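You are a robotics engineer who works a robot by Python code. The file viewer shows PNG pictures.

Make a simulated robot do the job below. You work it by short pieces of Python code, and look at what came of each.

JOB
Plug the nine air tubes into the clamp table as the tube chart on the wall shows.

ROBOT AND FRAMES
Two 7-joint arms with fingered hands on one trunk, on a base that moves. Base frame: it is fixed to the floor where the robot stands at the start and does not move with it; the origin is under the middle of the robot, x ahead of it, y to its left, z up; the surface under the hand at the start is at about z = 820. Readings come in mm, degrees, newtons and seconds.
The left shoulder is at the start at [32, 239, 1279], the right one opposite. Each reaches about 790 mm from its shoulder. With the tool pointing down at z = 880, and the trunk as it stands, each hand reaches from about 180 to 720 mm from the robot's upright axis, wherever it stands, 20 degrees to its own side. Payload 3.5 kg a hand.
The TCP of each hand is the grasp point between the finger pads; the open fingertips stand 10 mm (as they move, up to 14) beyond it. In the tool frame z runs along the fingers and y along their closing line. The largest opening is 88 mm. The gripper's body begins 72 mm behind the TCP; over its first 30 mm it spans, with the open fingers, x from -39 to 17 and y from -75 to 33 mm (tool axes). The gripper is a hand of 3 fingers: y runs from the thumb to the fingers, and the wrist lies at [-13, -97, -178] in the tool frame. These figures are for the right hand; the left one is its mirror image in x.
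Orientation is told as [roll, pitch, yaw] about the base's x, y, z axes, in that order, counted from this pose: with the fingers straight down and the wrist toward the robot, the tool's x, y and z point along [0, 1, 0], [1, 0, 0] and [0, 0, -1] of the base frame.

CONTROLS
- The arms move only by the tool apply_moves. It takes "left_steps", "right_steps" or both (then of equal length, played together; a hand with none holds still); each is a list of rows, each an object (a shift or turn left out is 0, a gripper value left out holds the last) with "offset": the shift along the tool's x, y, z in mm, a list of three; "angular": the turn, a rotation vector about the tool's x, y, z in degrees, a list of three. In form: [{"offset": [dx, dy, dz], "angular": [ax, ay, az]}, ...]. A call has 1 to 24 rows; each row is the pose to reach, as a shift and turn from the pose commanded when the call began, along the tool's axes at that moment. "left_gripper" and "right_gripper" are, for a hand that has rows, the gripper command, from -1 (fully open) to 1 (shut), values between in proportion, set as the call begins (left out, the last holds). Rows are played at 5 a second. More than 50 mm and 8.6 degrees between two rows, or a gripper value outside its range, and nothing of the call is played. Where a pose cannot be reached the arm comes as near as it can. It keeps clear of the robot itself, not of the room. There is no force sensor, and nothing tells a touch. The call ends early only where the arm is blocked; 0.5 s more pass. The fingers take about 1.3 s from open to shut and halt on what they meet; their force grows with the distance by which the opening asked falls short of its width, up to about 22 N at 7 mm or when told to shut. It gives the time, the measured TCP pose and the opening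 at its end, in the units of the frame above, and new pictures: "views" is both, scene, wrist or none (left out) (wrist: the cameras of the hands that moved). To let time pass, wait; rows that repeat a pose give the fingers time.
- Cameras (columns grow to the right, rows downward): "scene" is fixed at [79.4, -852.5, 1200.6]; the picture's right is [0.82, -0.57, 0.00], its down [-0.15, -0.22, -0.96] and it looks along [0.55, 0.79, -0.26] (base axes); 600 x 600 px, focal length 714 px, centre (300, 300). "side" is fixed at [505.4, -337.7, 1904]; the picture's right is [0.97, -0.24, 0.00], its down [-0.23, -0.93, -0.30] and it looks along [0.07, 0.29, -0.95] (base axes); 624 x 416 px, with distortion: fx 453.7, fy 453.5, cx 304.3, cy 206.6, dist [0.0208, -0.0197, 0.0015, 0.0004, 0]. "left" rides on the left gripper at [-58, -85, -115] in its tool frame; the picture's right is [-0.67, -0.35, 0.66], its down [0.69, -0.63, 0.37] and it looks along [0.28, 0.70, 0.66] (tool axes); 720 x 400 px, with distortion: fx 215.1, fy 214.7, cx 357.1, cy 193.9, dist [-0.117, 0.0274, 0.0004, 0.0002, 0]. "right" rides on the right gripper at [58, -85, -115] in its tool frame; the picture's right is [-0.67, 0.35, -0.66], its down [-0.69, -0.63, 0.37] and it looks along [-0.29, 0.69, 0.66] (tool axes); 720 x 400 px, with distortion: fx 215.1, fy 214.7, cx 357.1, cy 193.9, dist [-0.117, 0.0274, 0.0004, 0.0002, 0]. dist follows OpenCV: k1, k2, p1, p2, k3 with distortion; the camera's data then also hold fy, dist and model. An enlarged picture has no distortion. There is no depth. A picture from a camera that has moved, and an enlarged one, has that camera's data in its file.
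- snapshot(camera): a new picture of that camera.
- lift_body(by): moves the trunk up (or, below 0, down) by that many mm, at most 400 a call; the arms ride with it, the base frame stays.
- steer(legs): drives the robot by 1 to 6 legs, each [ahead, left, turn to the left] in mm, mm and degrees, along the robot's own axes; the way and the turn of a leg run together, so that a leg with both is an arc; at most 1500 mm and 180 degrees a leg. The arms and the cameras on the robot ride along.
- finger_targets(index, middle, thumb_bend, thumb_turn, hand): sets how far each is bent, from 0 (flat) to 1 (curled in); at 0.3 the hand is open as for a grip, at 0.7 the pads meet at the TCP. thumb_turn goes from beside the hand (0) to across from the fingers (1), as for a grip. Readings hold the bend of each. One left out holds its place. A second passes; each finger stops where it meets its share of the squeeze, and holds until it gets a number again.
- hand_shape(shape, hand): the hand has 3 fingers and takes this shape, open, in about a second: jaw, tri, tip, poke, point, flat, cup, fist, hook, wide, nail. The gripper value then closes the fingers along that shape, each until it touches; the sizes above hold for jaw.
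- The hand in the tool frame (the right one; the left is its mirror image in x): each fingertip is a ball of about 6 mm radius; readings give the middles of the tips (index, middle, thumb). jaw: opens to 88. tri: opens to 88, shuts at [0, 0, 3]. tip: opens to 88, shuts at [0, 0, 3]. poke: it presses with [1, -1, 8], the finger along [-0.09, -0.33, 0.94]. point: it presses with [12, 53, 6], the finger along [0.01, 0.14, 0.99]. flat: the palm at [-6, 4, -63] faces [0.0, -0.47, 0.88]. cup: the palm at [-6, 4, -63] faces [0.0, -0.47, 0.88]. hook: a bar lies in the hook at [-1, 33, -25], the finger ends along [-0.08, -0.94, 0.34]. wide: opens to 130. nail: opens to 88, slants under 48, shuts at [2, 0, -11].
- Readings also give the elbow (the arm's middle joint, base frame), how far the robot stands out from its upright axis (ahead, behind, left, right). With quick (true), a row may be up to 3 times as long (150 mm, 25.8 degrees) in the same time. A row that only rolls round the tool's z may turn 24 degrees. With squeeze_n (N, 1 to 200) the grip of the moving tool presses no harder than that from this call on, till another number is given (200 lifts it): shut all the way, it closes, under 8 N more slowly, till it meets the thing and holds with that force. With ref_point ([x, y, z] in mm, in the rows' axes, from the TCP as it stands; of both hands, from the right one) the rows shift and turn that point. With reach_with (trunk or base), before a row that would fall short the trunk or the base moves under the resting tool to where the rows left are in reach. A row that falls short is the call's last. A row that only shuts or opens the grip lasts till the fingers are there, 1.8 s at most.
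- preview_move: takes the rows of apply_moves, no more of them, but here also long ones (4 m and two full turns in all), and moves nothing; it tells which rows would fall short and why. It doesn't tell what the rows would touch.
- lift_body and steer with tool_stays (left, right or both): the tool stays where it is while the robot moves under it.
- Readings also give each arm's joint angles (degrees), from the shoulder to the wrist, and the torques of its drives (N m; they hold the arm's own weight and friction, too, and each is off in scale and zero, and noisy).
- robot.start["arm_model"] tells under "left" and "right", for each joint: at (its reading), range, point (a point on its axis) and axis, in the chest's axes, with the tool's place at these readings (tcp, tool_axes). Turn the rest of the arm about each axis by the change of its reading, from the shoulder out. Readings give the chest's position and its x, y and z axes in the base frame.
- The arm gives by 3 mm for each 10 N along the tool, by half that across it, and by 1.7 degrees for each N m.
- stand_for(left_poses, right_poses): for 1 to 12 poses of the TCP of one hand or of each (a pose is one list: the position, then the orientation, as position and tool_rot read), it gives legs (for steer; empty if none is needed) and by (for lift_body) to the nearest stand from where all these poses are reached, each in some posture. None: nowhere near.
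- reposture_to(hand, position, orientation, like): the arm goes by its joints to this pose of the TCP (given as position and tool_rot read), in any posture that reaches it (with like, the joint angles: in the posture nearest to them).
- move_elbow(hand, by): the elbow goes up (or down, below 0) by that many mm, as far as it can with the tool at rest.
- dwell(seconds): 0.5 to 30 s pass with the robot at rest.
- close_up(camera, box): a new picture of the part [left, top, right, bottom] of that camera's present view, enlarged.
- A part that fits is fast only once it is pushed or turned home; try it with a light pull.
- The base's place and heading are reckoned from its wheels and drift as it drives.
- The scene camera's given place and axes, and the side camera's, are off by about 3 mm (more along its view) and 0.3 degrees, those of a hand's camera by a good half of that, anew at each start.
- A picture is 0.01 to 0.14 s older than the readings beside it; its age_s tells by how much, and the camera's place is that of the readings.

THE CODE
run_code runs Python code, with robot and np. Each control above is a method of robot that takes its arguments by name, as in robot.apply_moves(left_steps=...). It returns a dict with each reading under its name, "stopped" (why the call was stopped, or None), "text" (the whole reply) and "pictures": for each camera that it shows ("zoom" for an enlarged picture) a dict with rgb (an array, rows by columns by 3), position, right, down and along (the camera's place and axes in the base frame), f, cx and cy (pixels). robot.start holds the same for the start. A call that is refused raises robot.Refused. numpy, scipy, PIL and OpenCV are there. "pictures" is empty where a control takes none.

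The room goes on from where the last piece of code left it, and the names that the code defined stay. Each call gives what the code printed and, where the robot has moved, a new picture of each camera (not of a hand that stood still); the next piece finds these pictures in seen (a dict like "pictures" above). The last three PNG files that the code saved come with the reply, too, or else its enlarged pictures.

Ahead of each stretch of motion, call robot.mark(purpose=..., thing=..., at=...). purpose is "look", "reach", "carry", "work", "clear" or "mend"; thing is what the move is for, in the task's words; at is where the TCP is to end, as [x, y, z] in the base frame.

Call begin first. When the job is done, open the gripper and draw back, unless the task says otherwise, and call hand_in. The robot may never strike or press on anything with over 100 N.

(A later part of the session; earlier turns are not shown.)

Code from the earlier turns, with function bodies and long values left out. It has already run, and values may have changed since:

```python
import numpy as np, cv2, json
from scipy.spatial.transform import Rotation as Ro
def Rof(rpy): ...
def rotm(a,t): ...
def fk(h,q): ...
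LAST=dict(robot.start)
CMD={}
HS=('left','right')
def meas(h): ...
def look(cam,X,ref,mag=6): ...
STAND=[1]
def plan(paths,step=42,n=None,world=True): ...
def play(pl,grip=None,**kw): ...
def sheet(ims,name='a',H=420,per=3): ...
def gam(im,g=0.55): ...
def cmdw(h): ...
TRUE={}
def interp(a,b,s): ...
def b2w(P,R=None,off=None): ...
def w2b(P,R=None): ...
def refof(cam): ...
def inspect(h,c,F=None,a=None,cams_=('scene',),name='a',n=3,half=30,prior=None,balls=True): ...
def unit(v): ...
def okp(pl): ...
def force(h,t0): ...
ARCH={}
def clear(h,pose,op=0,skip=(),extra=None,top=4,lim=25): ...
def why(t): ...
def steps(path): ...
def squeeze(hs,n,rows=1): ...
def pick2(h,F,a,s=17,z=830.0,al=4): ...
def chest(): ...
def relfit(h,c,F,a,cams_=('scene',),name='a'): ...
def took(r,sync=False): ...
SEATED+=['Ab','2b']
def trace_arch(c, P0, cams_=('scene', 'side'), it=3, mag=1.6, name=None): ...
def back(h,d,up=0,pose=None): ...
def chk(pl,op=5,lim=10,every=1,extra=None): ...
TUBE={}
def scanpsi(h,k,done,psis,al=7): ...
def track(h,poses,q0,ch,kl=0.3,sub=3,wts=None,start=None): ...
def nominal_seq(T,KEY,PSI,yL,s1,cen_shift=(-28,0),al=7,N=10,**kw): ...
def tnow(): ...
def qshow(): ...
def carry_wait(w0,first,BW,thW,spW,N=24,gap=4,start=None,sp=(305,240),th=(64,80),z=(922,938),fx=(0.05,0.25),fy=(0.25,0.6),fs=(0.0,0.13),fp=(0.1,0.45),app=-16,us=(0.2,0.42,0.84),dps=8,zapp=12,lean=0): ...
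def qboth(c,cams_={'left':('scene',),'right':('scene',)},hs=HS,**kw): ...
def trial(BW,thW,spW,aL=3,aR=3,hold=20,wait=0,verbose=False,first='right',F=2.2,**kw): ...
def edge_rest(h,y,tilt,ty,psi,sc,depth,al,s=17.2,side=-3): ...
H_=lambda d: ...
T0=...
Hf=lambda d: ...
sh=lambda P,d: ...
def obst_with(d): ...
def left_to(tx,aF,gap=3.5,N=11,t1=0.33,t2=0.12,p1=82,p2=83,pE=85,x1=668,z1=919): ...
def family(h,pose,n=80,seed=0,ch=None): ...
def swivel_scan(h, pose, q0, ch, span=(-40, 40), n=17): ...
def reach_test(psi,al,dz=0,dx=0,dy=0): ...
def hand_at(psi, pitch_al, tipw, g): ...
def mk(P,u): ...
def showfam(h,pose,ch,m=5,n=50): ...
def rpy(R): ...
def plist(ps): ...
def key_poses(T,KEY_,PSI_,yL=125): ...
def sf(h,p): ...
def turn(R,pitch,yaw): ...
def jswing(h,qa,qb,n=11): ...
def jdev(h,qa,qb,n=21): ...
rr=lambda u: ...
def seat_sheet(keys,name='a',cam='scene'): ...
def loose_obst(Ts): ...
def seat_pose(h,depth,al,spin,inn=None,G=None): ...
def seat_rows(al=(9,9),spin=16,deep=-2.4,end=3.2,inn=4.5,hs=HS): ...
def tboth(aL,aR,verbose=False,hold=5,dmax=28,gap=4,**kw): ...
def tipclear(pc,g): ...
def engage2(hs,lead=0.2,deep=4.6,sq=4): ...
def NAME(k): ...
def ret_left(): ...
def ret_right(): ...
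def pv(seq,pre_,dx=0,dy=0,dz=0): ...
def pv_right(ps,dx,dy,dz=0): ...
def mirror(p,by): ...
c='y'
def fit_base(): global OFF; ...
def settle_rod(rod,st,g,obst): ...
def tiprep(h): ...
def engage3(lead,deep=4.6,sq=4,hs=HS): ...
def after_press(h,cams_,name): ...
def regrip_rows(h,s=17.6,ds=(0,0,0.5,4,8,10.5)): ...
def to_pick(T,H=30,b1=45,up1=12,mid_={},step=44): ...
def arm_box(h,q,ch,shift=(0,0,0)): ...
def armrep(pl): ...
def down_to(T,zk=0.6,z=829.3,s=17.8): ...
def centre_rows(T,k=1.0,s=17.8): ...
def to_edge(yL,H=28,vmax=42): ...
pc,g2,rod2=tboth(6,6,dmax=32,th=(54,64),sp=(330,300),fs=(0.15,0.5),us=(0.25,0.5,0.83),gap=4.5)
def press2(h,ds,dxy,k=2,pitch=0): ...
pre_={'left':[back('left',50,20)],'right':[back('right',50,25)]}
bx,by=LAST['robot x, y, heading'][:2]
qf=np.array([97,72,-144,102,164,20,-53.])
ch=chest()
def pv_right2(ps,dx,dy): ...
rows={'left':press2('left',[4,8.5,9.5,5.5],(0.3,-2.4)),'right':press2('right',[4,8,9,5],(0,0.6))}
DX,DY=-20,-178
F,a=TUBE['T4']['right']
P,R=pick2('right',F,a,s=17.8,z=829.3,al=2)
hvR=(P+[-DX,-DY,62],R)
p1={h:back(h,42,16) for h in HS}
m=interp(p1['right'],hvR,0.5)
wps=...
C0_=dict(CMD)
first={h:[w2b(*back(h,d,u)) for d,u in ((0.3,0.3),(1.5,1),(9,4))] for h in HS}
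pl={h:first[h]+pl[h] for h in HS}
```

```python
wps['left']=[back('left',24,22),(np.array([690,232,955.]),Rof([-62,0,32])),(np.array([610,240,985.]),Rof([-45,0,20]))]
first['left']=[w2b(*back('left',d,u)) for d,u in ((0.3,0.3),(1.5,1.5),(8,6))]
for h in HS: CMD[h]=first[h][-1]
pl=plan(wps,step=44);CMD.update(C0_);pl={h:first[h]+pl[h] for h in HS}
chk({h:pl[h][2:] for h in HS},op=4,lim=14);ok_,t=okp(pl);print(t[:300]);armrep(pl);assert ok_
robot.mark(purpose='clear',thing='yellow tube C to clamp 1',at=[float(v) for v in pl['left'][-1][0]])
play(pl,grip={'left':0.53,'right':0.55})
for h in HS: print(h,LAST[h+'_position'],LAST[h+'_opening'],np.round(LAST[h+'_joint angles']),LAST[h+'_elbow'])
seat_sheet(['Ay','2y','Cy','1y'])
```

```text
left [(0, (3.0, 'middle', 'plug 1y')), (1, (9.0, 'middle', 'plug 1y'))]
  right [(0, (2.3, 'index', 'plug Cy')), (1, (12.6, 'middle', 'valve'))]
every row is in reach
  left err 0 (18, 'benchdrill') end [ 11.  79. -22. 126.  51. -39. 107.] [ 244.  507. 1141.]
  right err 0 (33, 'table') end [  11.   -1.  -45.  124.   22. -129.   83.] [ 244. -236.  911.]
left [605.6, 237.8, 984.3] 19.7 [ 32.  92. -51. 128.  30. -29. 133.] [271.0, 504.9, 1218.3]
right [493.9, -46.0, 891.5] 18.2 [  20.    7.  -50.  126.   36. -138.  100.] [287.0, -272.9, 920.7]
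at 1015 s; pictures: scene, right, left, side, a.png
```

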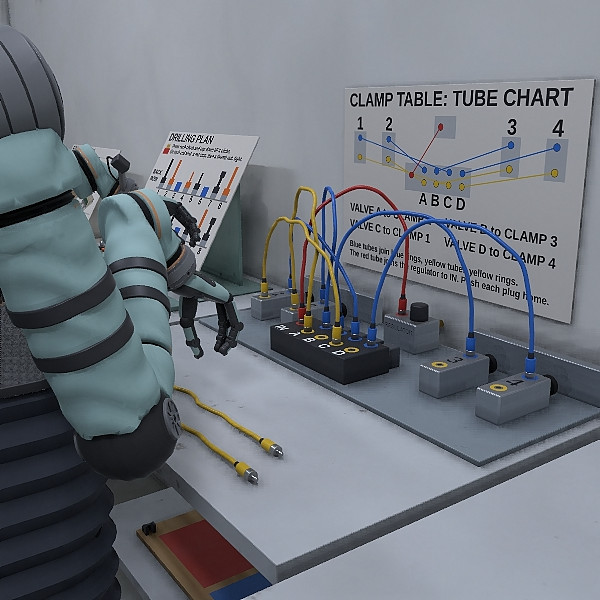

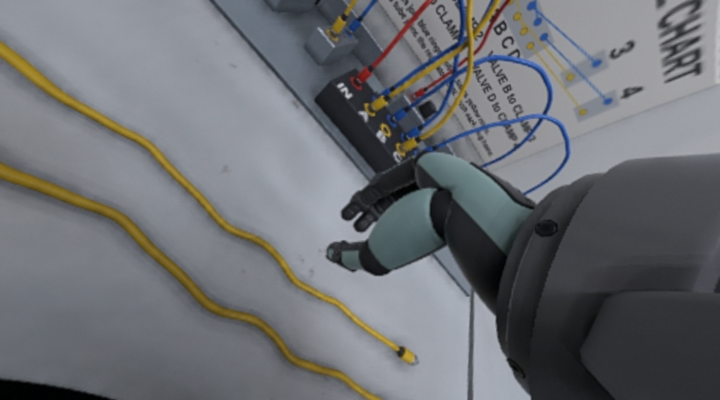

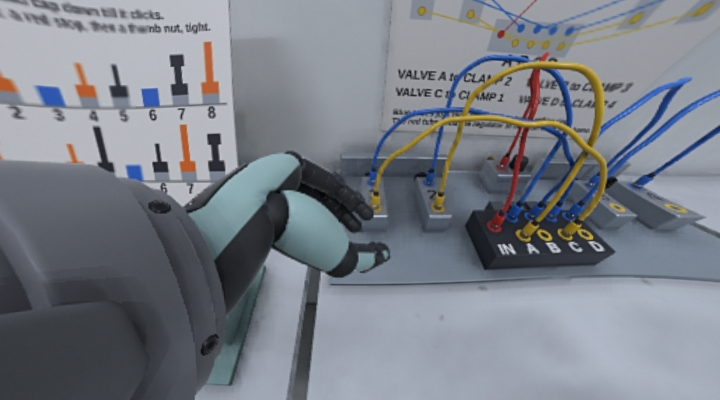

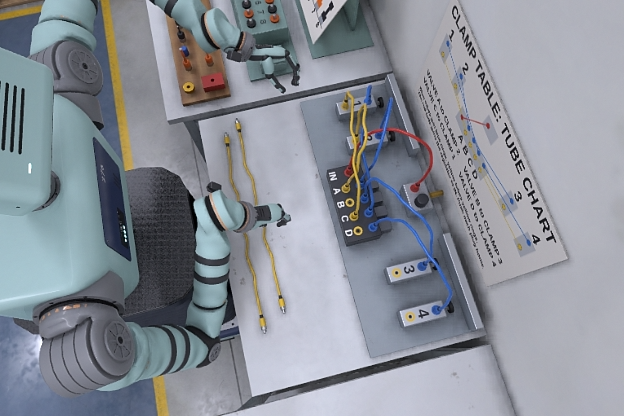

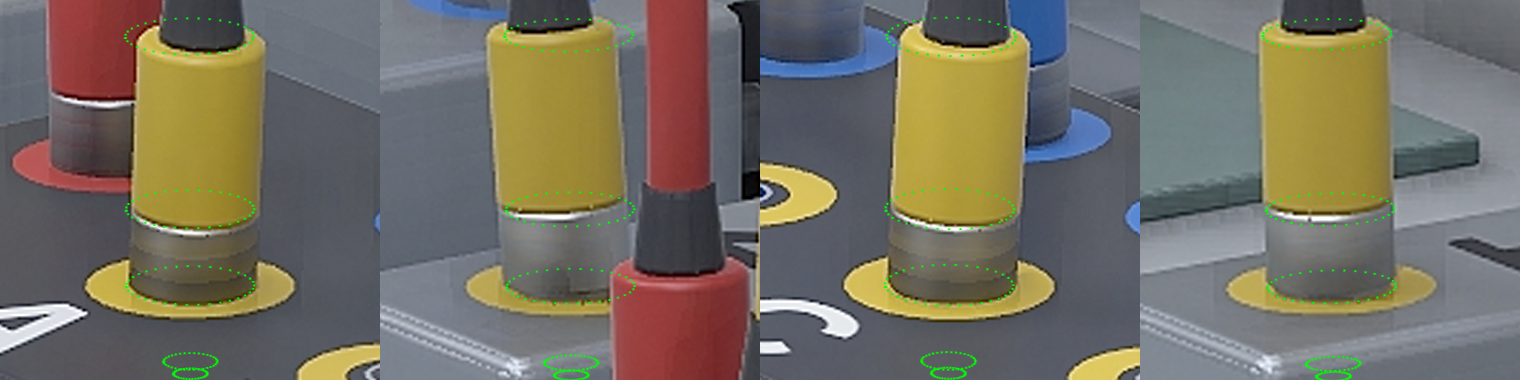

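```python
ARCH['C1y']=trace_arch('y',ARCH['C1y']-np.outer(np.sin(np.linspace(0,np.pi,len(ARCH['C1y']))),[25,0,0]),name='c',mag=2.0);print(ARCH['C1y'][::3].round().tolist())
robot.mark(purpose='reach',thing='yellow tube for valve B to clamp 3',at=[476,-222,891])
r=took(robot.steer(legs=[[DX,DY,0]]),sync=True);print(r['stopped'],LAST['robot x, y, heading']);STAND[0]=6
print(LAST['left_position'],LAST['right_position'],LAST['chest position'])
o6=fit_base()
qa=np.array(LAST['left_joint angles']);ch=chest()
F,a=TUBE['T4']['left'];P,R=pick2('left',F,a,s=17.8,z=829.3,al=2);hvL=(P+[0,0,45],R)
fam=[x for x in family('left',w2b(*hvL),n=120,ch=ch) if x[0][5]>0 and x[0][1]>-22 and 90<x[0][4]<164]
for q,e in sorted(fam,key=lambda x:x[0][2])[::max(1,len(fam)//6)]: print(q.round(),e.round(),jdev('left',qa,q))
sheet([gam(look('side',np.array([600,0,850.]),refof('side'),1.5)[1]['rgb'],0.9)],'a',H=400)
```

```text
[[748.0, 213.0, 915.0], [741.0, 197.0, 967.0], [736.0, 161.0, 1005.0], [720.0, 120.0, 1024.0], [715.0, 73.0, 1038.0], [693.0, 19.0, 1027.0], [696.0, -39.0, 1001.0], [684.0, -64.0, 962.0], [689.0, -73.0, 914.0]]
None [133.8, -206.2, -0.2]
[585.7, 58.1, 984.5] [472.6, -225.5, 891.8] [129.1, -204.8, 1207.6]
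   left By [ 0.48 -0.2 ] 72 10.49
   left Dy [ 0.84 -0.13] 72 10.49
   left 3y [1.14 0.13] 72 10.4
   left 4y [1.58 0.01] 72 10.4
   right By [2.47 1.15] 72 10.59
   right Dy [2.32 0.69] 72 10.6
   right 3y [1.74 0.24] 72 10.47
OFF [ 2.66 -0.24 -0.18] -> [ 2.13 -0.32 -0.32] res [-0.04  0.27  0.09  0.01 -0.01 -0.05  0.04 -0.27 -0.32 -0.15  0.02  0.01] rms 0.42 sd [0.48 0.51 0.1 ]
[-60. 145.  -5. 118. 128.  39. -17.] [ 332.  242. 1338.] (np.float64(43.0), array([469.,  58., 874.]), array([586., 246., 987.]), 42.7)
[ 19.  -5.  63. 123. 149. 130.  80.] [258.  26. 916.] (np.float64(438.0), array([469., -76., 874.]), array([ 589.,  398., 1405.]), 42.7)
[ 23.  -7.  67. 123. 145. 132.  74.] [276.  15. 922.] (np.float64(459.0), array([469., -78., 874.]), array([ 590.,  407., 1423.]), 42.7)
[ 52. -11.  98. 124. 123. 134.  42.] [384. -28. 994.] (np.float64(583.0), array([352., -83., 874.]), array([ 599.,  449., 1515.]), 42.7)
[ 54. -11. 100. 123. 122. 134.  41.] [ 391.  -28. 1000.] (np.float64(591.0), array([342., -83., 874.]), array([ 600.,  451., 1520.]), 42.7)
[ 88.   8. 136. 122. 111. 111.  17.] [ 484.   12. 1159.] (np.float64(717.0), array([131., -74., 874.]), array([ 614.,  471., 1589.]), 34.4)
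[ 96.  18. 145. 122. 111.  99.  11.] [ 490.   48. 1214.] (np.float64(750.0), array([ 66., -69., 874.]), array([ 618.,  465., 1604.]), 30.8)
at 1017 s; pictures: scene, right, left, side, c.png, a.png
```

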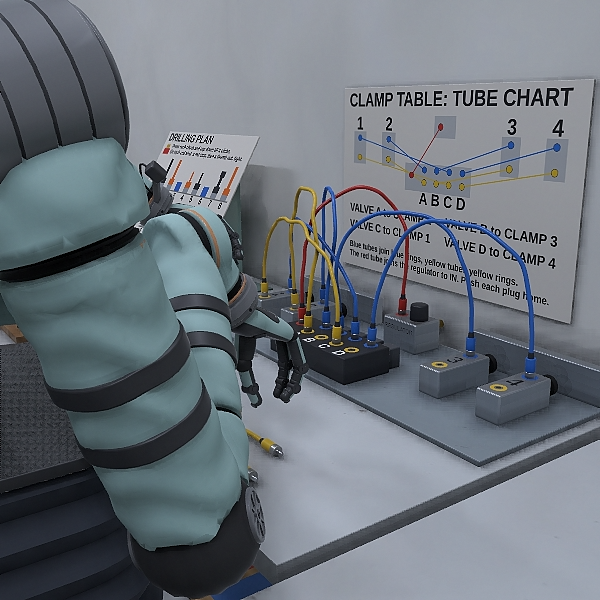

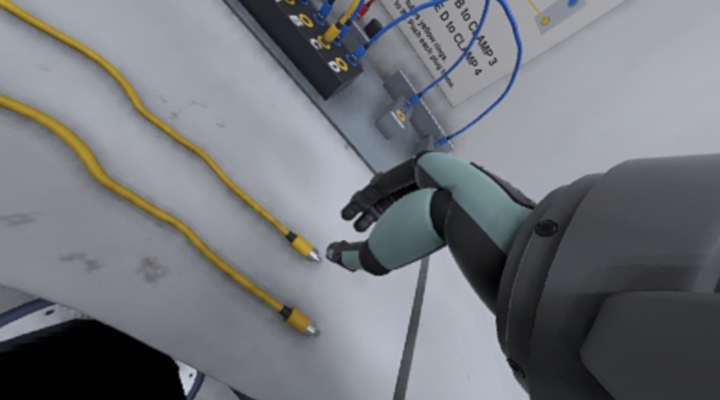

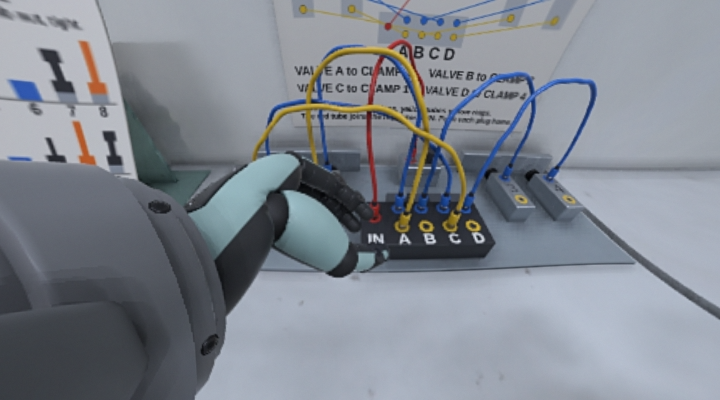

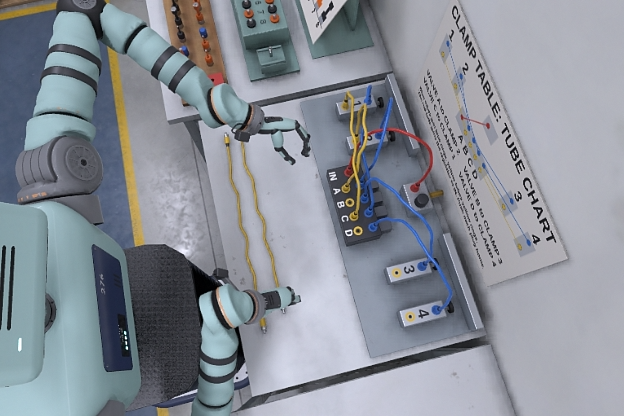

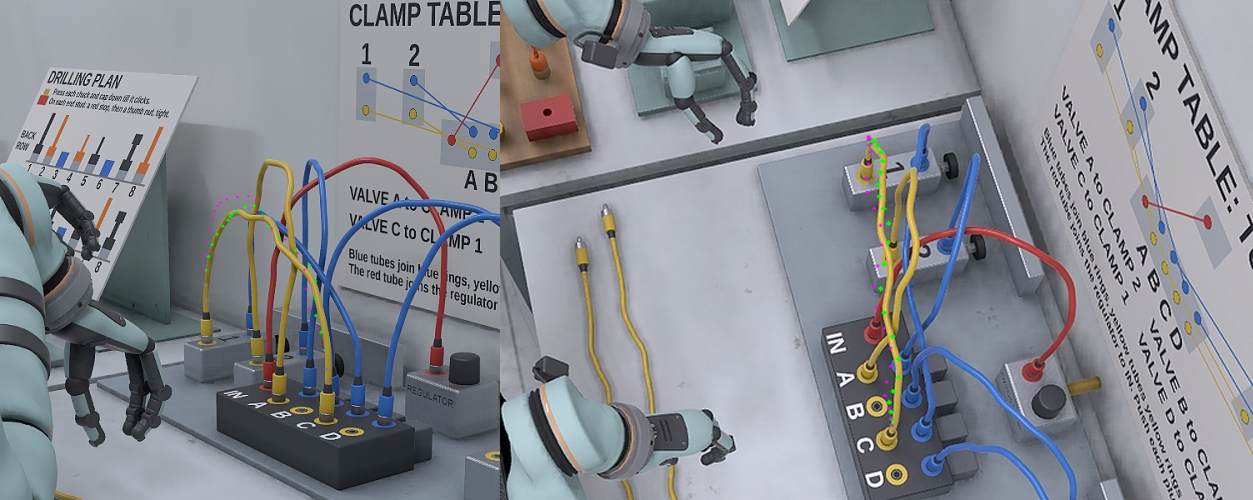

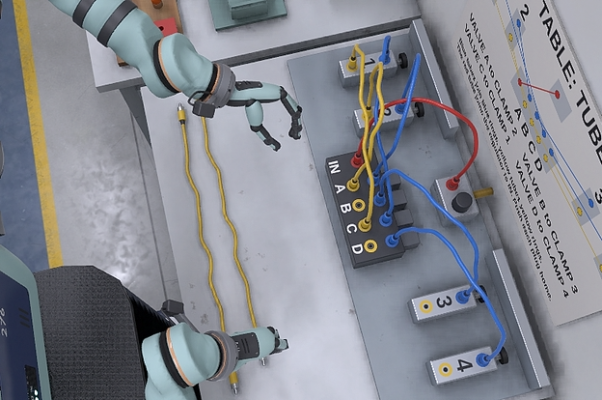

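```python
OFF=np.array(o6)
qb=track('left',[w2b(*hvL)]*3,np.array([74,98,-130,117,151,28,-63.]),ch)[-1];print(qb[0].round(),qb[1],qb[2].round());qb=qb[0]
print(qa.round(),jdev('left',qa,qb));jswing('left',qa,qb,n=6)
for h,k,done,ps in (('left','By',[],range(74,104,4)),):
    for al in (4,8,12): scanpsi(h,k,done,ps,al=al)
```

```text
[  83.  106. -132.  123.  164.   26.  -84.] 8.51959998821478 [ 217.  324. 1287.]
[ 32.  92. -51. 128.  30. -29. 133.] (np.float64(71.0), array([477.,  52., 879.]), array([586., 246., 987.]), 47.3)
  0.0 [586.  58. 987.] [ 0.24 -0.67 -0.71] elbow [ 248.  328. 1215.] []
  0.2 [535.  52. 947.] [-0.04 -0.6  -0.8 ] elbow [ 253.  327. 1233.] []
  0.4 [509.  60. 936.] [-0.11 -0.56 -0.82] elbow [ 251.  325. 1251.] []
  0.6 [511.  93. 928.] [-0.   -0.48 -0.88] elbow [ 244.  324. 1266.] []
  0.8 [512. 159. 909.] [ 0.12 -0.25 -0.96] elbow [ 232.  324. 1279.] []
  1.0 [477. 246. 879.] [ 0.05  0.1  -0.99] elbow [ 217.  324. 1287.] [(47.3, 'index', 'table')]
left By 74:1 inde/Ay | 78:2 inde/Ay | 82:3 inde/Ay | 86:5 inde/Ay | 90:5 thum/Cy | 94:3 thum/Cy | 98:1 thum/Cy | 102:-1 thum/Cy
left By 74:1 inde/Ay | 78:2 inde/Ay | 82:3 inde/Ay | 86:5 inde/Ay | 90:5 thum/Cy | 94:3 thum/Cy | 98:1 thum/Cy | 102:-1 thum/Cy
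left By 74:1 inde/Ay | 78:2 inde/Ay | 82:3 inde/Ay | 86:5 inde/Ay | 90:5 thum/Cy | 94:3 thum/Cy | 98:1 thum/Cy | 102:-1 thum/Cy
at 1017 s; pictures: none, as the robot has not moved
```

```python
def swv(h,pose,q3s,q0):
    cp,cR_=chest();Pc=cR_.T@(pose[0]-cp);Rc=cR_.T@pose[1];out=[];q=np.array(q0,float)
    for q3 in q3s:
        q[2]=q3
        for it in range(40):
            p,r,pts,axs=fk(h,q);e=np.r_[(Pc-p)/200,Ro.from_matrix(Rc@r.T).as_rotvec()];J=np.vstack([np.cross(axs,p-pts).T/200,axs.T]);J[:,2]=0
            dq=J.T@np.linalg.solve(J@J.T+1e-3*np.eye(6),e);q=q+np.degrees(dq*min(1,0.3/max(1e-9,np.abs(dq).max())))
        out.append((q.copy(),np.linalg.norm(e)*200,cR_@pts[3]+cp))
    return out
def spun(pose,sp,H=0,dx=0): return pose[0]+[dx,0,H],rotm([0,1,0],np.radians(-sp))@pose[1]
for T_ in ('T4','T2'):
  F,a=TUBE[T_]['left'];pg=pick2('left',F,a,s=17.8,z=829.3,al=2)
  for H_,dx_,sp_ in ((0,0,0),(25,0,0),(25,0,6),(30,60,8),(30,130,11)):
    o_=swv('left',w2b(*spun(pg,sp_,H_,dx_)),(-100,-115,-130,-145),[60,95,-100,120,160,25,-70]);print(T_,(H_,dx_,sp_),[(q.round().astype(int).tolist(),int(el[2])) for q,e,el in o_ if e<1])
```

```text
T4 (0, 0, 0) [([49, 100, -100, 118, 164, 28, -78], 1249), ([62, 99, -115, 118, 158, 28, -72], 1255), ([75, 97, -130, 117, 152, 30, -64], 1263), ([86, 94, -145, 117, 145, 32, -55], 1272)]
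T4 (25, 0, 0) [([52, 104, -100, 121, 171, 27, -84], 1266), ([65, 104, -115, 121, 167, 27, -80], 1271), ([79, 102, -130, 120, 162, 27, -74], 1277), ([91, 100, -145, 120, 156, 28, -67], 1285)]
T4 (25, 0, 6) [([48, 104, -100, 122, 148, 31, -67], 1264), ([61, 104, -115, 122, 145, 32, -64], 1268), ([75, 102, -130, 121, 141, 33, -60], 1273), ([88, 100, -145, 121, 137, 35, -55], 1280)]
T4 (30, 60, 8) [([55, 98, -100, 115, 159, 28, -72], 1249), ([68, 98, -115, 115, 153, 29, -66], 1258), ([80, 96, -130, 114, 147, 31, -58], 1268), ([92, 92, -145, 114, 141, 34, -49], 1280)]
T4 (30, 130, 11) [([60, 90, -100, 104, 165, 25, -74], 1229), ([72, 89, -115, 103, 156, 26, -62], 1243), ([83, 86, -130, 103, 148, 29, -50], 1258), ([93, 81, -145, 102, 139, 33, -37], 1273)]
T2 (0, 0, 0) [([44, 102, -100, 125, 152, 31, -76], 1253), ([58, 101, -115, 125, 148, 32, -72], 1258), ([71, 100, -130, 125, 144, 34, -67], 1264), ([83, 97, -145, 124, 138, 36, -60], 1271)]
T2 (25, 0, 0) [([47, 107, -100, 129, 158, 29, -80], 1273), ([61, 106, -115, 129, 155, 30, -78], 1275), ([75, 105, -130, 128, 152, 30, -75], 1279), ([88, 104, -145, 127, 148, 31, -71], 1284)]
T2 (25, 0, 6) [([43, 106, -100, 129, 138, 35, -67], 1269), ([57, 106, -115, 129, 136, 36, -65], 1272), ([70, 105, -130, 129, 133, 37, -63], 1275), ([84, 103, -145, 128, 130, 39, -60], 1280)]
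T2 (30, 60, 8) [([51, 101, -100, 123, 149, 32, -72], 1255), ([64, 100, -115, 123, 145, 33, -68], 1262), ([77, 99, -130, 122, 141, 35, -63], 1269), ([90, 96, -145, 122, 136, 37, -56], 1279)]
T2 (30, 130, 11) [([57, 93, -100, 113, 156, 29, -74], 1236), ([70, 92, -115, 113, 150, 31, -66], 1248), ([82, 90, -130, 112, 143, 33, -57], 1261), ([92, 85, -145, 112, 136, 37, -46], 1276)]
at 1017 s; pictures: none, as the robot has not moved
```

```python
T='T4';F,a=TUBE[T]['left'];pg=pick2('left',F,a,s=17.8,z=829.3,al=2);hvL=spun(pg,5,30,-2)
qb=swv('left',w2b(*hvL),(-128,),[75,102,-130,121,141,33,-60])[0][0];print(qb.round(),jdev('left',qa,qb))
Pb,Rb=w2b(*hvL);robot.mark(purpose='reach',thing='yellow tube for valve B to clamp 3',at=[float(v) for v in Pb])
r=took(robot.reposture_to(hand='left',position=[float(v) for v in Pb],orientation=rpy(Rb),like=[float(v) for v in qb]));print(r['stopped'],LAST['left_position'],LAST['left_tool_rot'],np.round(LAST['left_joint angles']))
CMD['left']=meas('left')
for h in HS:
    F,a=TUBE[T][h];F,a,d=relfit(h,c,F,a,cams_=('side','scene'),name='a' if h=='left' else 'b');TUBE[T][h]=(F,a);print(F.round(1),(cmdw(h)[0]-TRUE[h][0]).round(1))
```

```text
[  74.  104. -128.  122.  146.   31.  -64.] (np.float64(77.0), array([467.,  50., 859.]), array([586., 246., 987.]), 27.3)
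None [464.2, 245.2, 859.6] [2.1, -4.8, -0.5] [  67.  105. -120.  123.  149.   31.  -66.]
  left score 53/81 s17.5 in tool [-2.2 -1.  33.3] a [-1.   -0.   -0.06] tcp [467.47 247.51 858.96]
[469.6 264.  825.3] [ 0.5 -1.3  0.1]
  right score 64/77 s17.5 in tool [ 4.   1.5 65.3] a [ 1.   -0.   -0.03] tcp [ 474.25 -224.    890.92]
[ 476.  -239.5  825.5] [-0.5 -0.5  0.4]
at 1020 s; pictures: scene, left, side, a.png, b.png
```

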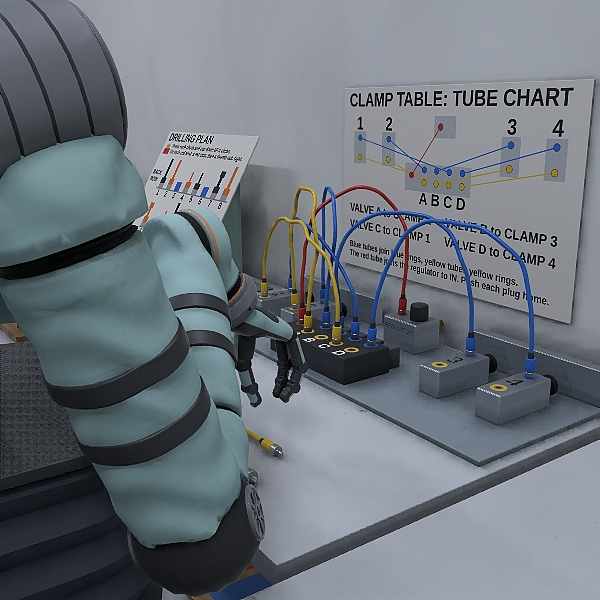

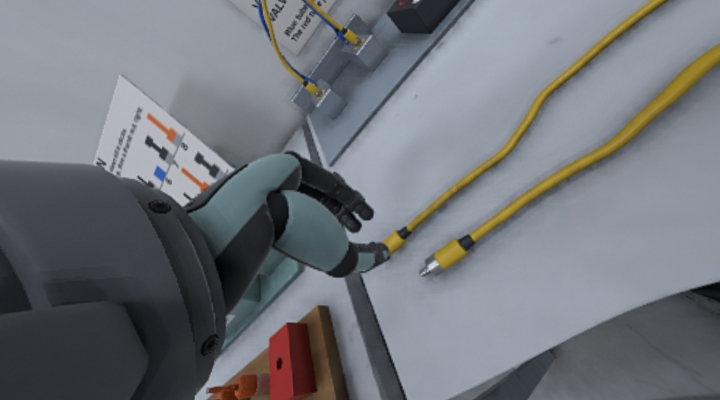

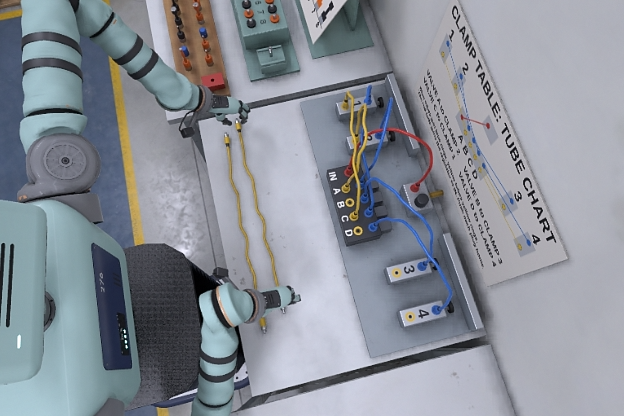

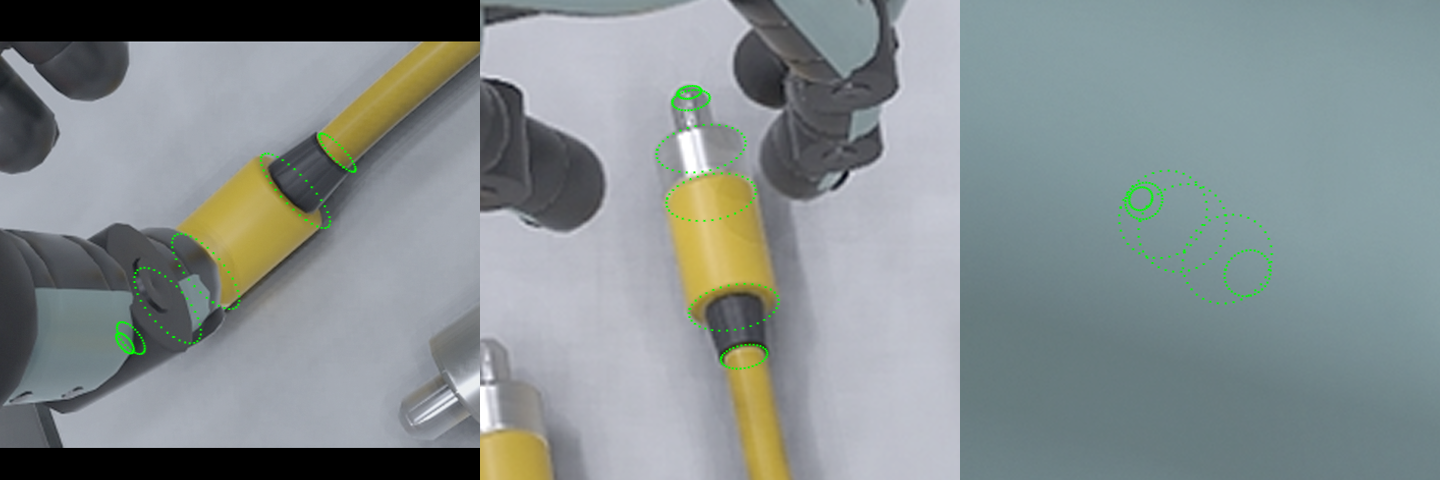

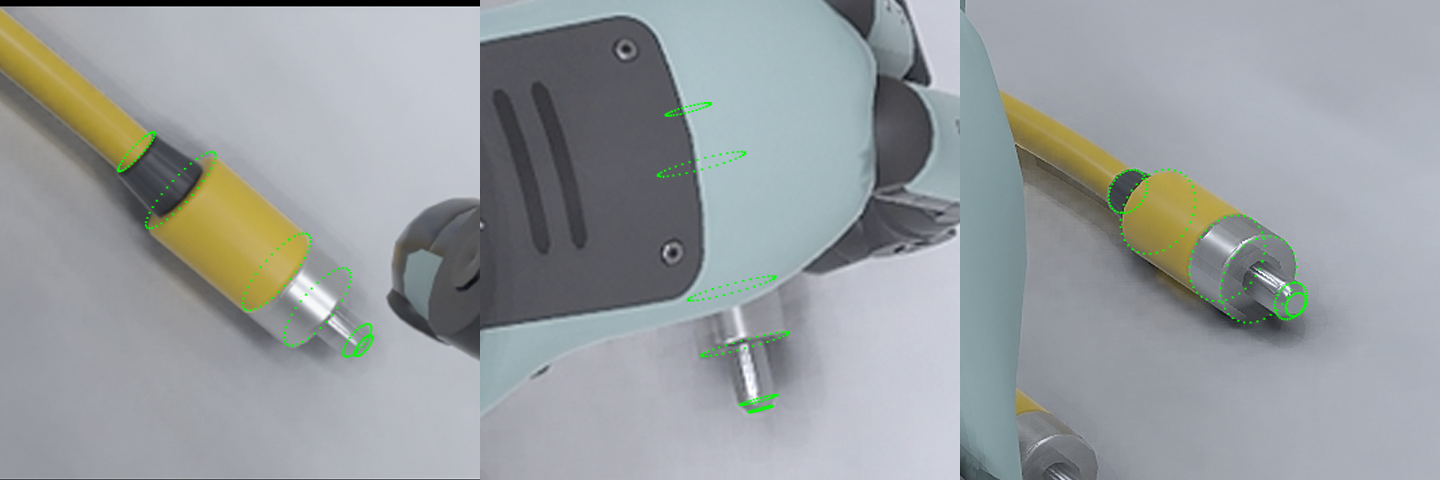

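```python
KEY={'left':'By','right':'3y'}
for psi in ((87,36),(87,42)):
    PSI=dict(zip(HS,psi));seq=nominal_seq(T,KEY,PSI,170,28,cen_shift=(-26,-25),N=10,th=(70,90),sp=(320,270),fs=(0.05,0.25),al=6)
    for h in HS: seq[h]=seq[h][1:];seq[h][1]=spun(seq[h][0],4,28,15)
    t=okp({h:[w2b(*p) for p in seq[h]] for h in HS})[1];print(psi,t[:5],why(t))
def down_to(T,zk=0.6,z=829.3,s=17.8):
    tg={}
    for h in HS:
        F,a=TUBE[T][h];a=unit(a*[1,1,0]);P,R=pick2(h,F,a,s=s,z=z,al=2);of=cmdw(h)[0]-TRUE[h][0];P=P+of*[0.9,0.9,zk];H=cmdw(h)[0][2]-P[2]
        tg[h]=[(P+[0,0,min(18,H*0.5)],interp(cmdw(h),(P,R),0.6)[1]),(P,R)]
    return plan(tg,step=22)
pl=down_to(T);ok_,t=okp(pl);print(len(pl['left']),t[:100]);
for h in HS: print(h,clear(h,b2w(*pl[h][-1]),op=4,extra=loose_obst(['T2']),lim=8))
assert ok_;play(pl)
for h in HS:
    F,a=TUBE[T][h];F,a,d=relfit(h,c,F,a,cams_=('side',) if h=='left' else ('scene',),name='a' if h=='left' else 'b');TUBE[T][h]=(F,a);print(F.round(1),(cmdw(h)[0]-TRUE[h][0]).round(1),LAST[h+'_fingertips'],np.round(LAST[h+'_joint angles']))
```

```text
(87, 36) every ok
(87, 42) every ok
4 every row is in reach
left [(-2.3, 'index', 'table'), (-1.8, 'middle', 'table'), (-1.1, 'thumb', 'table'), (7.5, 'thumb', 'T2l')]
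right [(-2.1, 'index', 'table'), (-1.7, 'middle', 'table'), (-1.0, 'thumb', 'table')]
  left score 55/79 s17.5 in tool [1.9 1.2 5.1] a [-1.    0.01 -0.04] tcp [467.92 244.85 829.98]
[469.4 264.4 824.9] [ 2.1  0.  -0.6] [[-5.1, 16.8, 3.6], [9.2, 15.9, 3.8], [-0.1, -17.4, 3.1]] [  72.   99. -127.  119.  153.   30.  -67.]
  right score 30/33 s17.5 in tool [ 0.  -0.6  4.4] a [ 1.   -0.   -0.04] tcp [ 476.2  -221.84  829.97]
[ 475.8 -239.5  825.4] [-0.5 -0.2 -0.4] [[4.3, 15.4, 4.4], [-8.6, 16.2, 4.0], [-0.3, -17.1, 2.9]] [  22.   15.  -57.  118.   30. -121.  102.]
at 1022 s; pictures: scene, right, left, side, a.png, b.png
```

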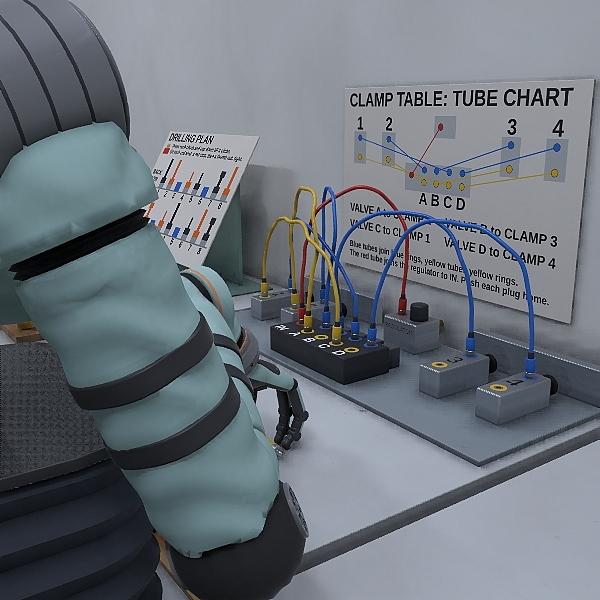

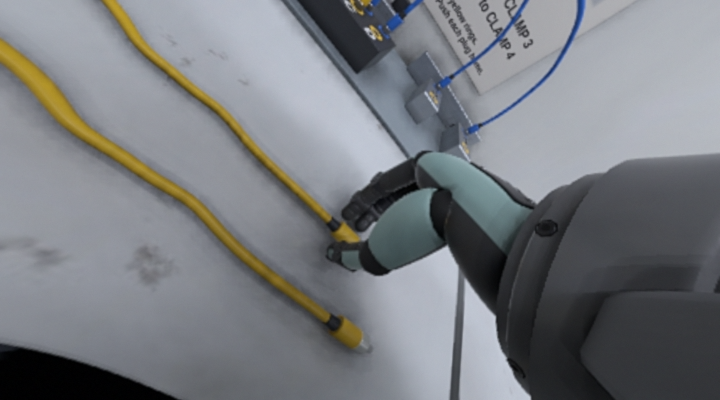

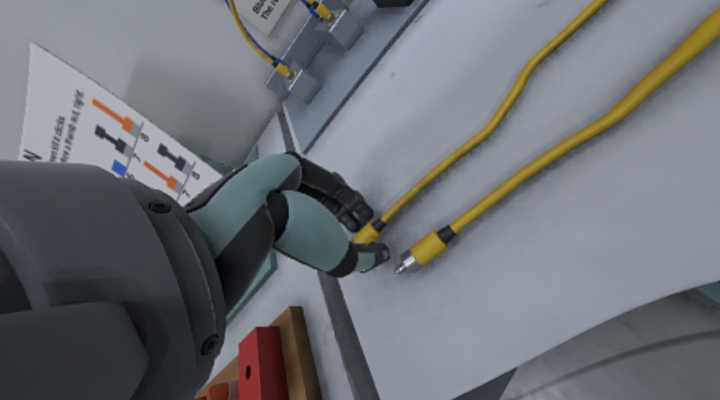

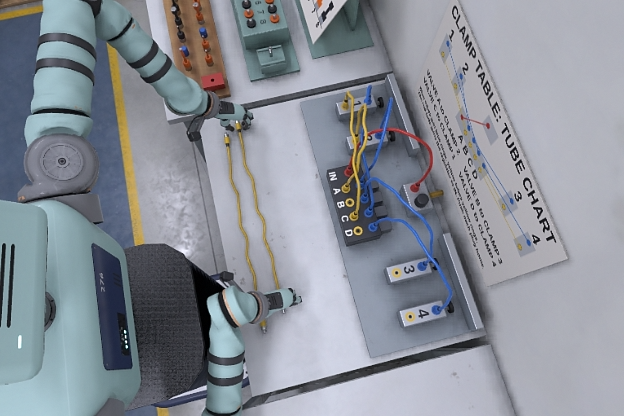

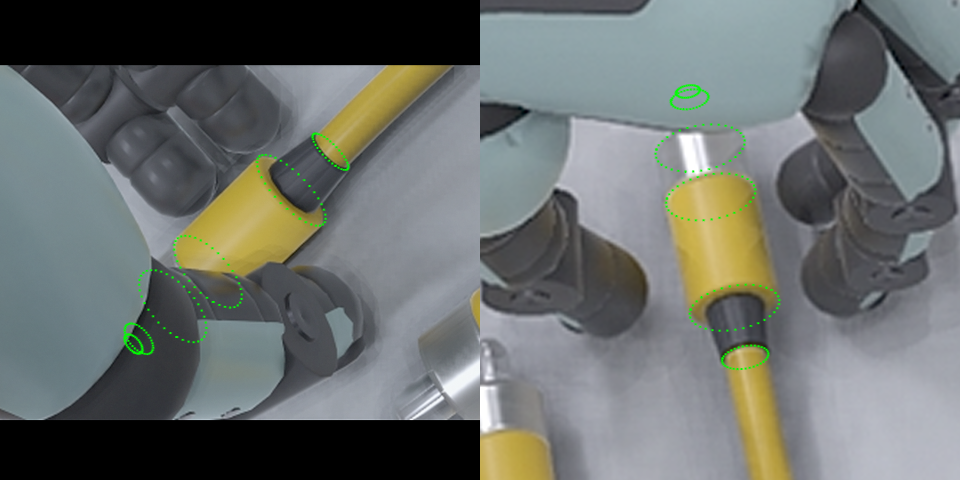

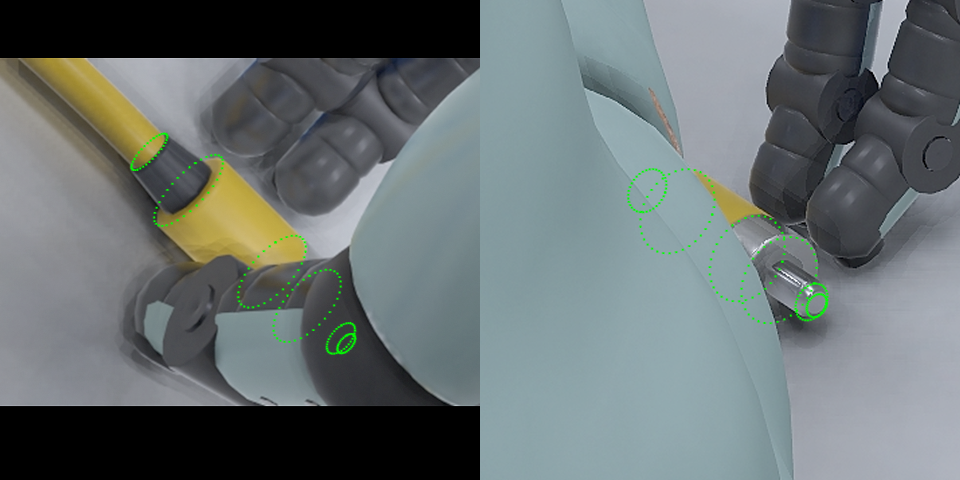

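```python
rows=centre_rows(T,k=0.75)
rows={h:[rows[h][0],(rows[h][1][0]-[0,0,0.4],rows[h][1][1])] for h in HS}
play(rows,grip={h:1 for h in HS},squeeze_n=5)
print([(LAST[h+'_opening'],LAST[h+'_fingertips']) for h in HS])
if max(LAST[h+'_opening'] for h in HS)>10.5: squeeze(HS,5)
for h in HS: inspect(h,c,*TUBE[T][h],cams_=('side',) if h=='left' else ('scene','side'),name='a' if h=='left' else 'b')
```

```text
left [0.8 1.2 0. ]
right [-0.2  0.2  0. ]
[(8.8, [[-5.4, 8.5, 4.3], [8.2, 10.1, 2.5], [-0.1, -13.1, 1.6]]), (7.5, [[6.3, 9.6, 4.0], [-8.1, 9.9, 3.1], [0.5, -12.9, 2.9]])]
  pnp left 0 d [0. 0. 0. 0. 0. 0.] rms None
  left score 45/60 {'left': 27, 'side': 33} off [ 0.66 -0.17  0.01 -0.08] sd [0.21 0.47 0.81 0.13 0.21]
    F [467.28 265.4  823.86] a [ 0. -1.  0.] | s at TCP 18.5 yz [-1.26  5.57] alpha 2.2 side 1.2
  pnp right 1 d [ 0.06  1.22  1.74  0.01 -0.03  0.03] rms 0.16
  right score 25/27 {'right': 27, 'scene': 0, 'side': 0} off [-0.   -0.01  0.    0.    0.    0.  ] sd [1.11 1.16 1.4  1.   1.32]
    F [ 475.98 -239.02  825.28] a [-0.05  1.    0.02] | s at TCP 17.2 yz [-1.31  4.84] alpha 3.4 side -2.2
at 1022 s; pictures: scene, right, left, side, a.png, b.png
```

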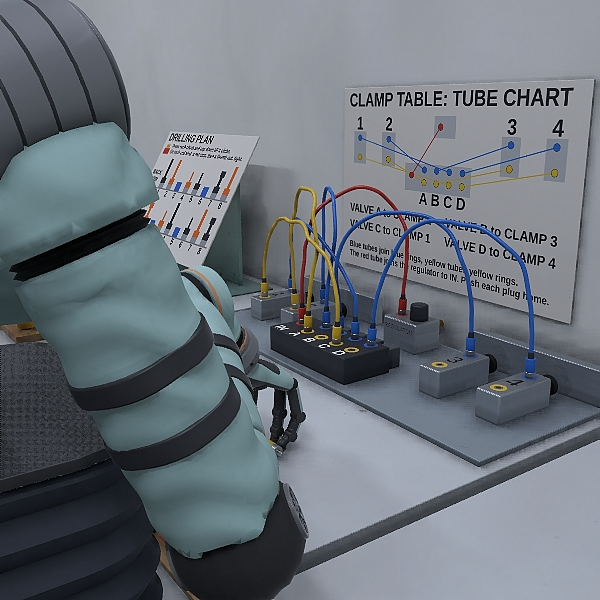

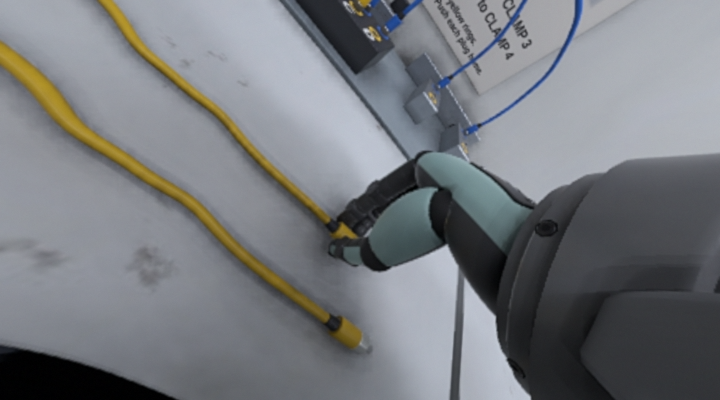

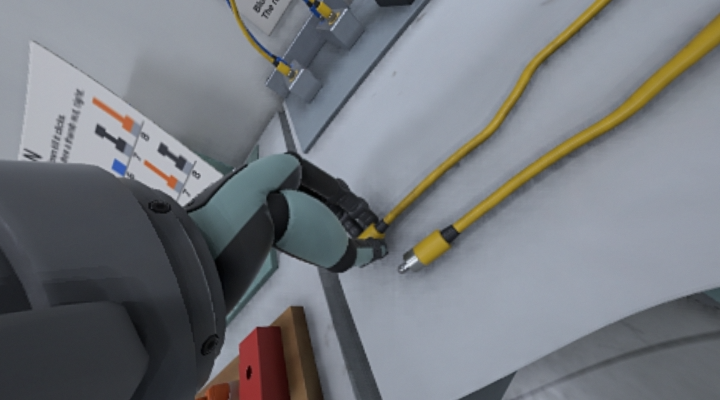

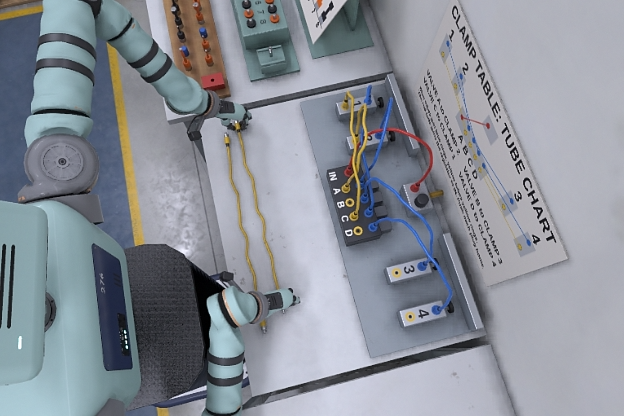

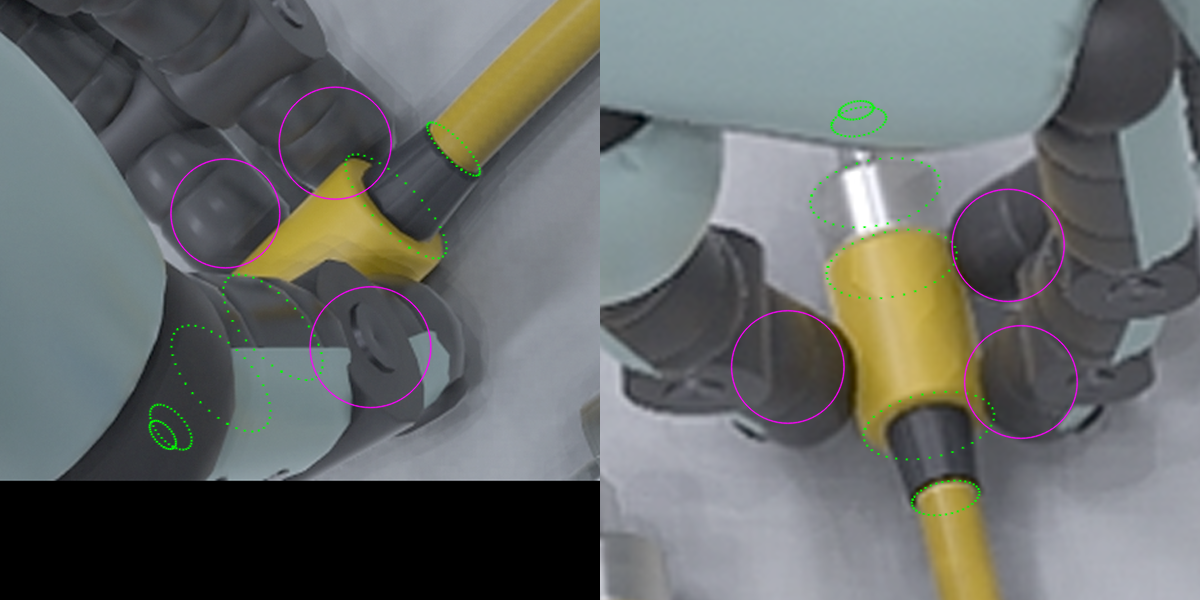

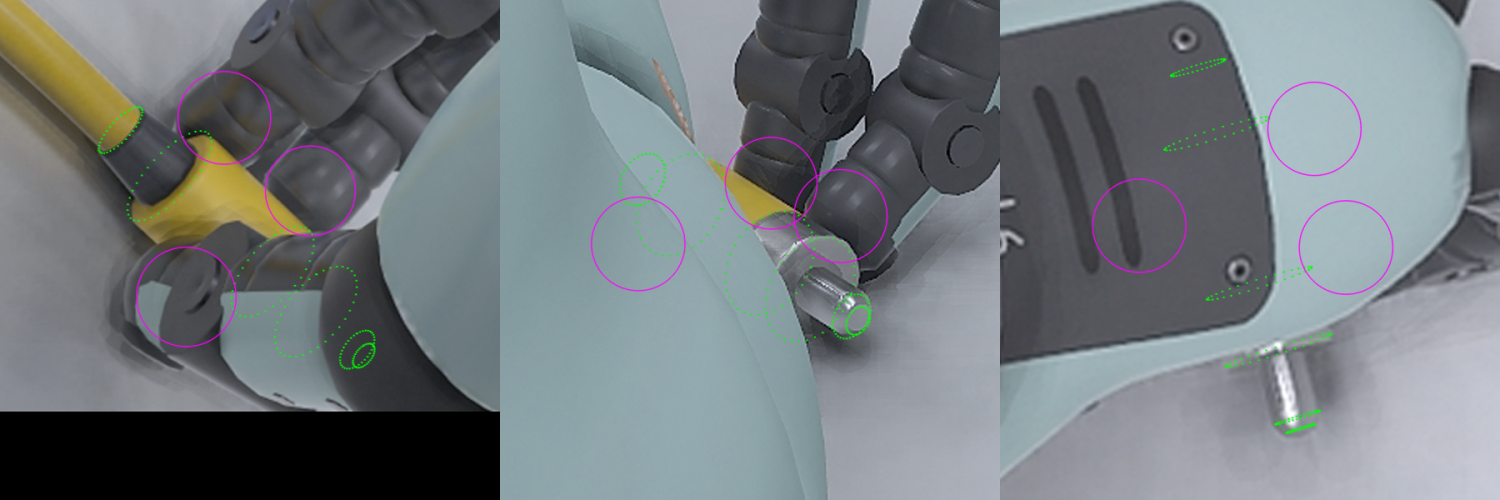

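```python
def on_table(h,z=825.9):
    P,R=TRUE[h];return lambda Ft,at:np.array([((P+R@Ft)[2]-z)/0.15,(R@at)[2]/0.01])
for h in HS: inspect(h,c,*TUBE[T][h],cams_=('side',) if h=='left' else ('scene','side'),name=None,prior=on_table(h))
pl,ok_=to_edge(172,H=28,vmax=46)
```

```text
pnp left 0 d [0. 0. 0. 0. 0. 0.] rms None
  left score 44/62 {'left': 28, 'side': 34} off [0.42 0.65 0.07 0.01] sd [0.21 0.25 0.19 0.13 0.15]
    F [467.07 264.36 826.24] a [ 0.01 -1.    0.  ] | s at TCP 18.0 yz [-2.43  4.1 ] alpha 2.1 side 1.5
  pnp right 1 d [ 0.07  0.58  1.02  0.01 -0.03  0.02] rms 0.13
  right score 25/27 {'right': 27, 'scene': 0, 'side': 0} off [-0.07  0.02  0.    0.    0.    0.  ] sd [0.69 0.61 0.22 0.23 0.2 ]
    F [ 475.96 -239.11  825.89] a [-0.03  1.    0.  ] | s at TCP 17.4 yz [-1.43  4.69] alpha 2.0 side -1.2
435.6
left [ 1.2 -0.1 -1.2] [[646.9, 171.1, 855.7], [649.0, 170.2, 847.7], [649.0, 170.4, 839.7]]
right [-1.2 -0.3 -1.2] [[644.7, -294.6, 856.5], [646.7, -295.5, 848.5], [646.7, -295.6, 839.6]]
10 {'left': (np.float64(38.0), np.float64(1.7)), 'right': (np.float64(36.3), np.float64(1.8))} every row is in reach
  left [(9, (0.8, 'index', 'plate'))]
  right [(9, (0.6, 'index', 'plate'))]
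  left err 5 (135, 'table') end [  84.   70. -128.  100.  164.   43.  -66.] [ 389.  257. 1235.]
  right err 0 (95, 'table') end [ 36.  23. -49.  98.  23. -94.  86.] [ 353. -523.  974.]
at 1022 s; pictures: scene, side, 7632_zoom.png, 7633_zoom.png, 7634_zoom.png
```

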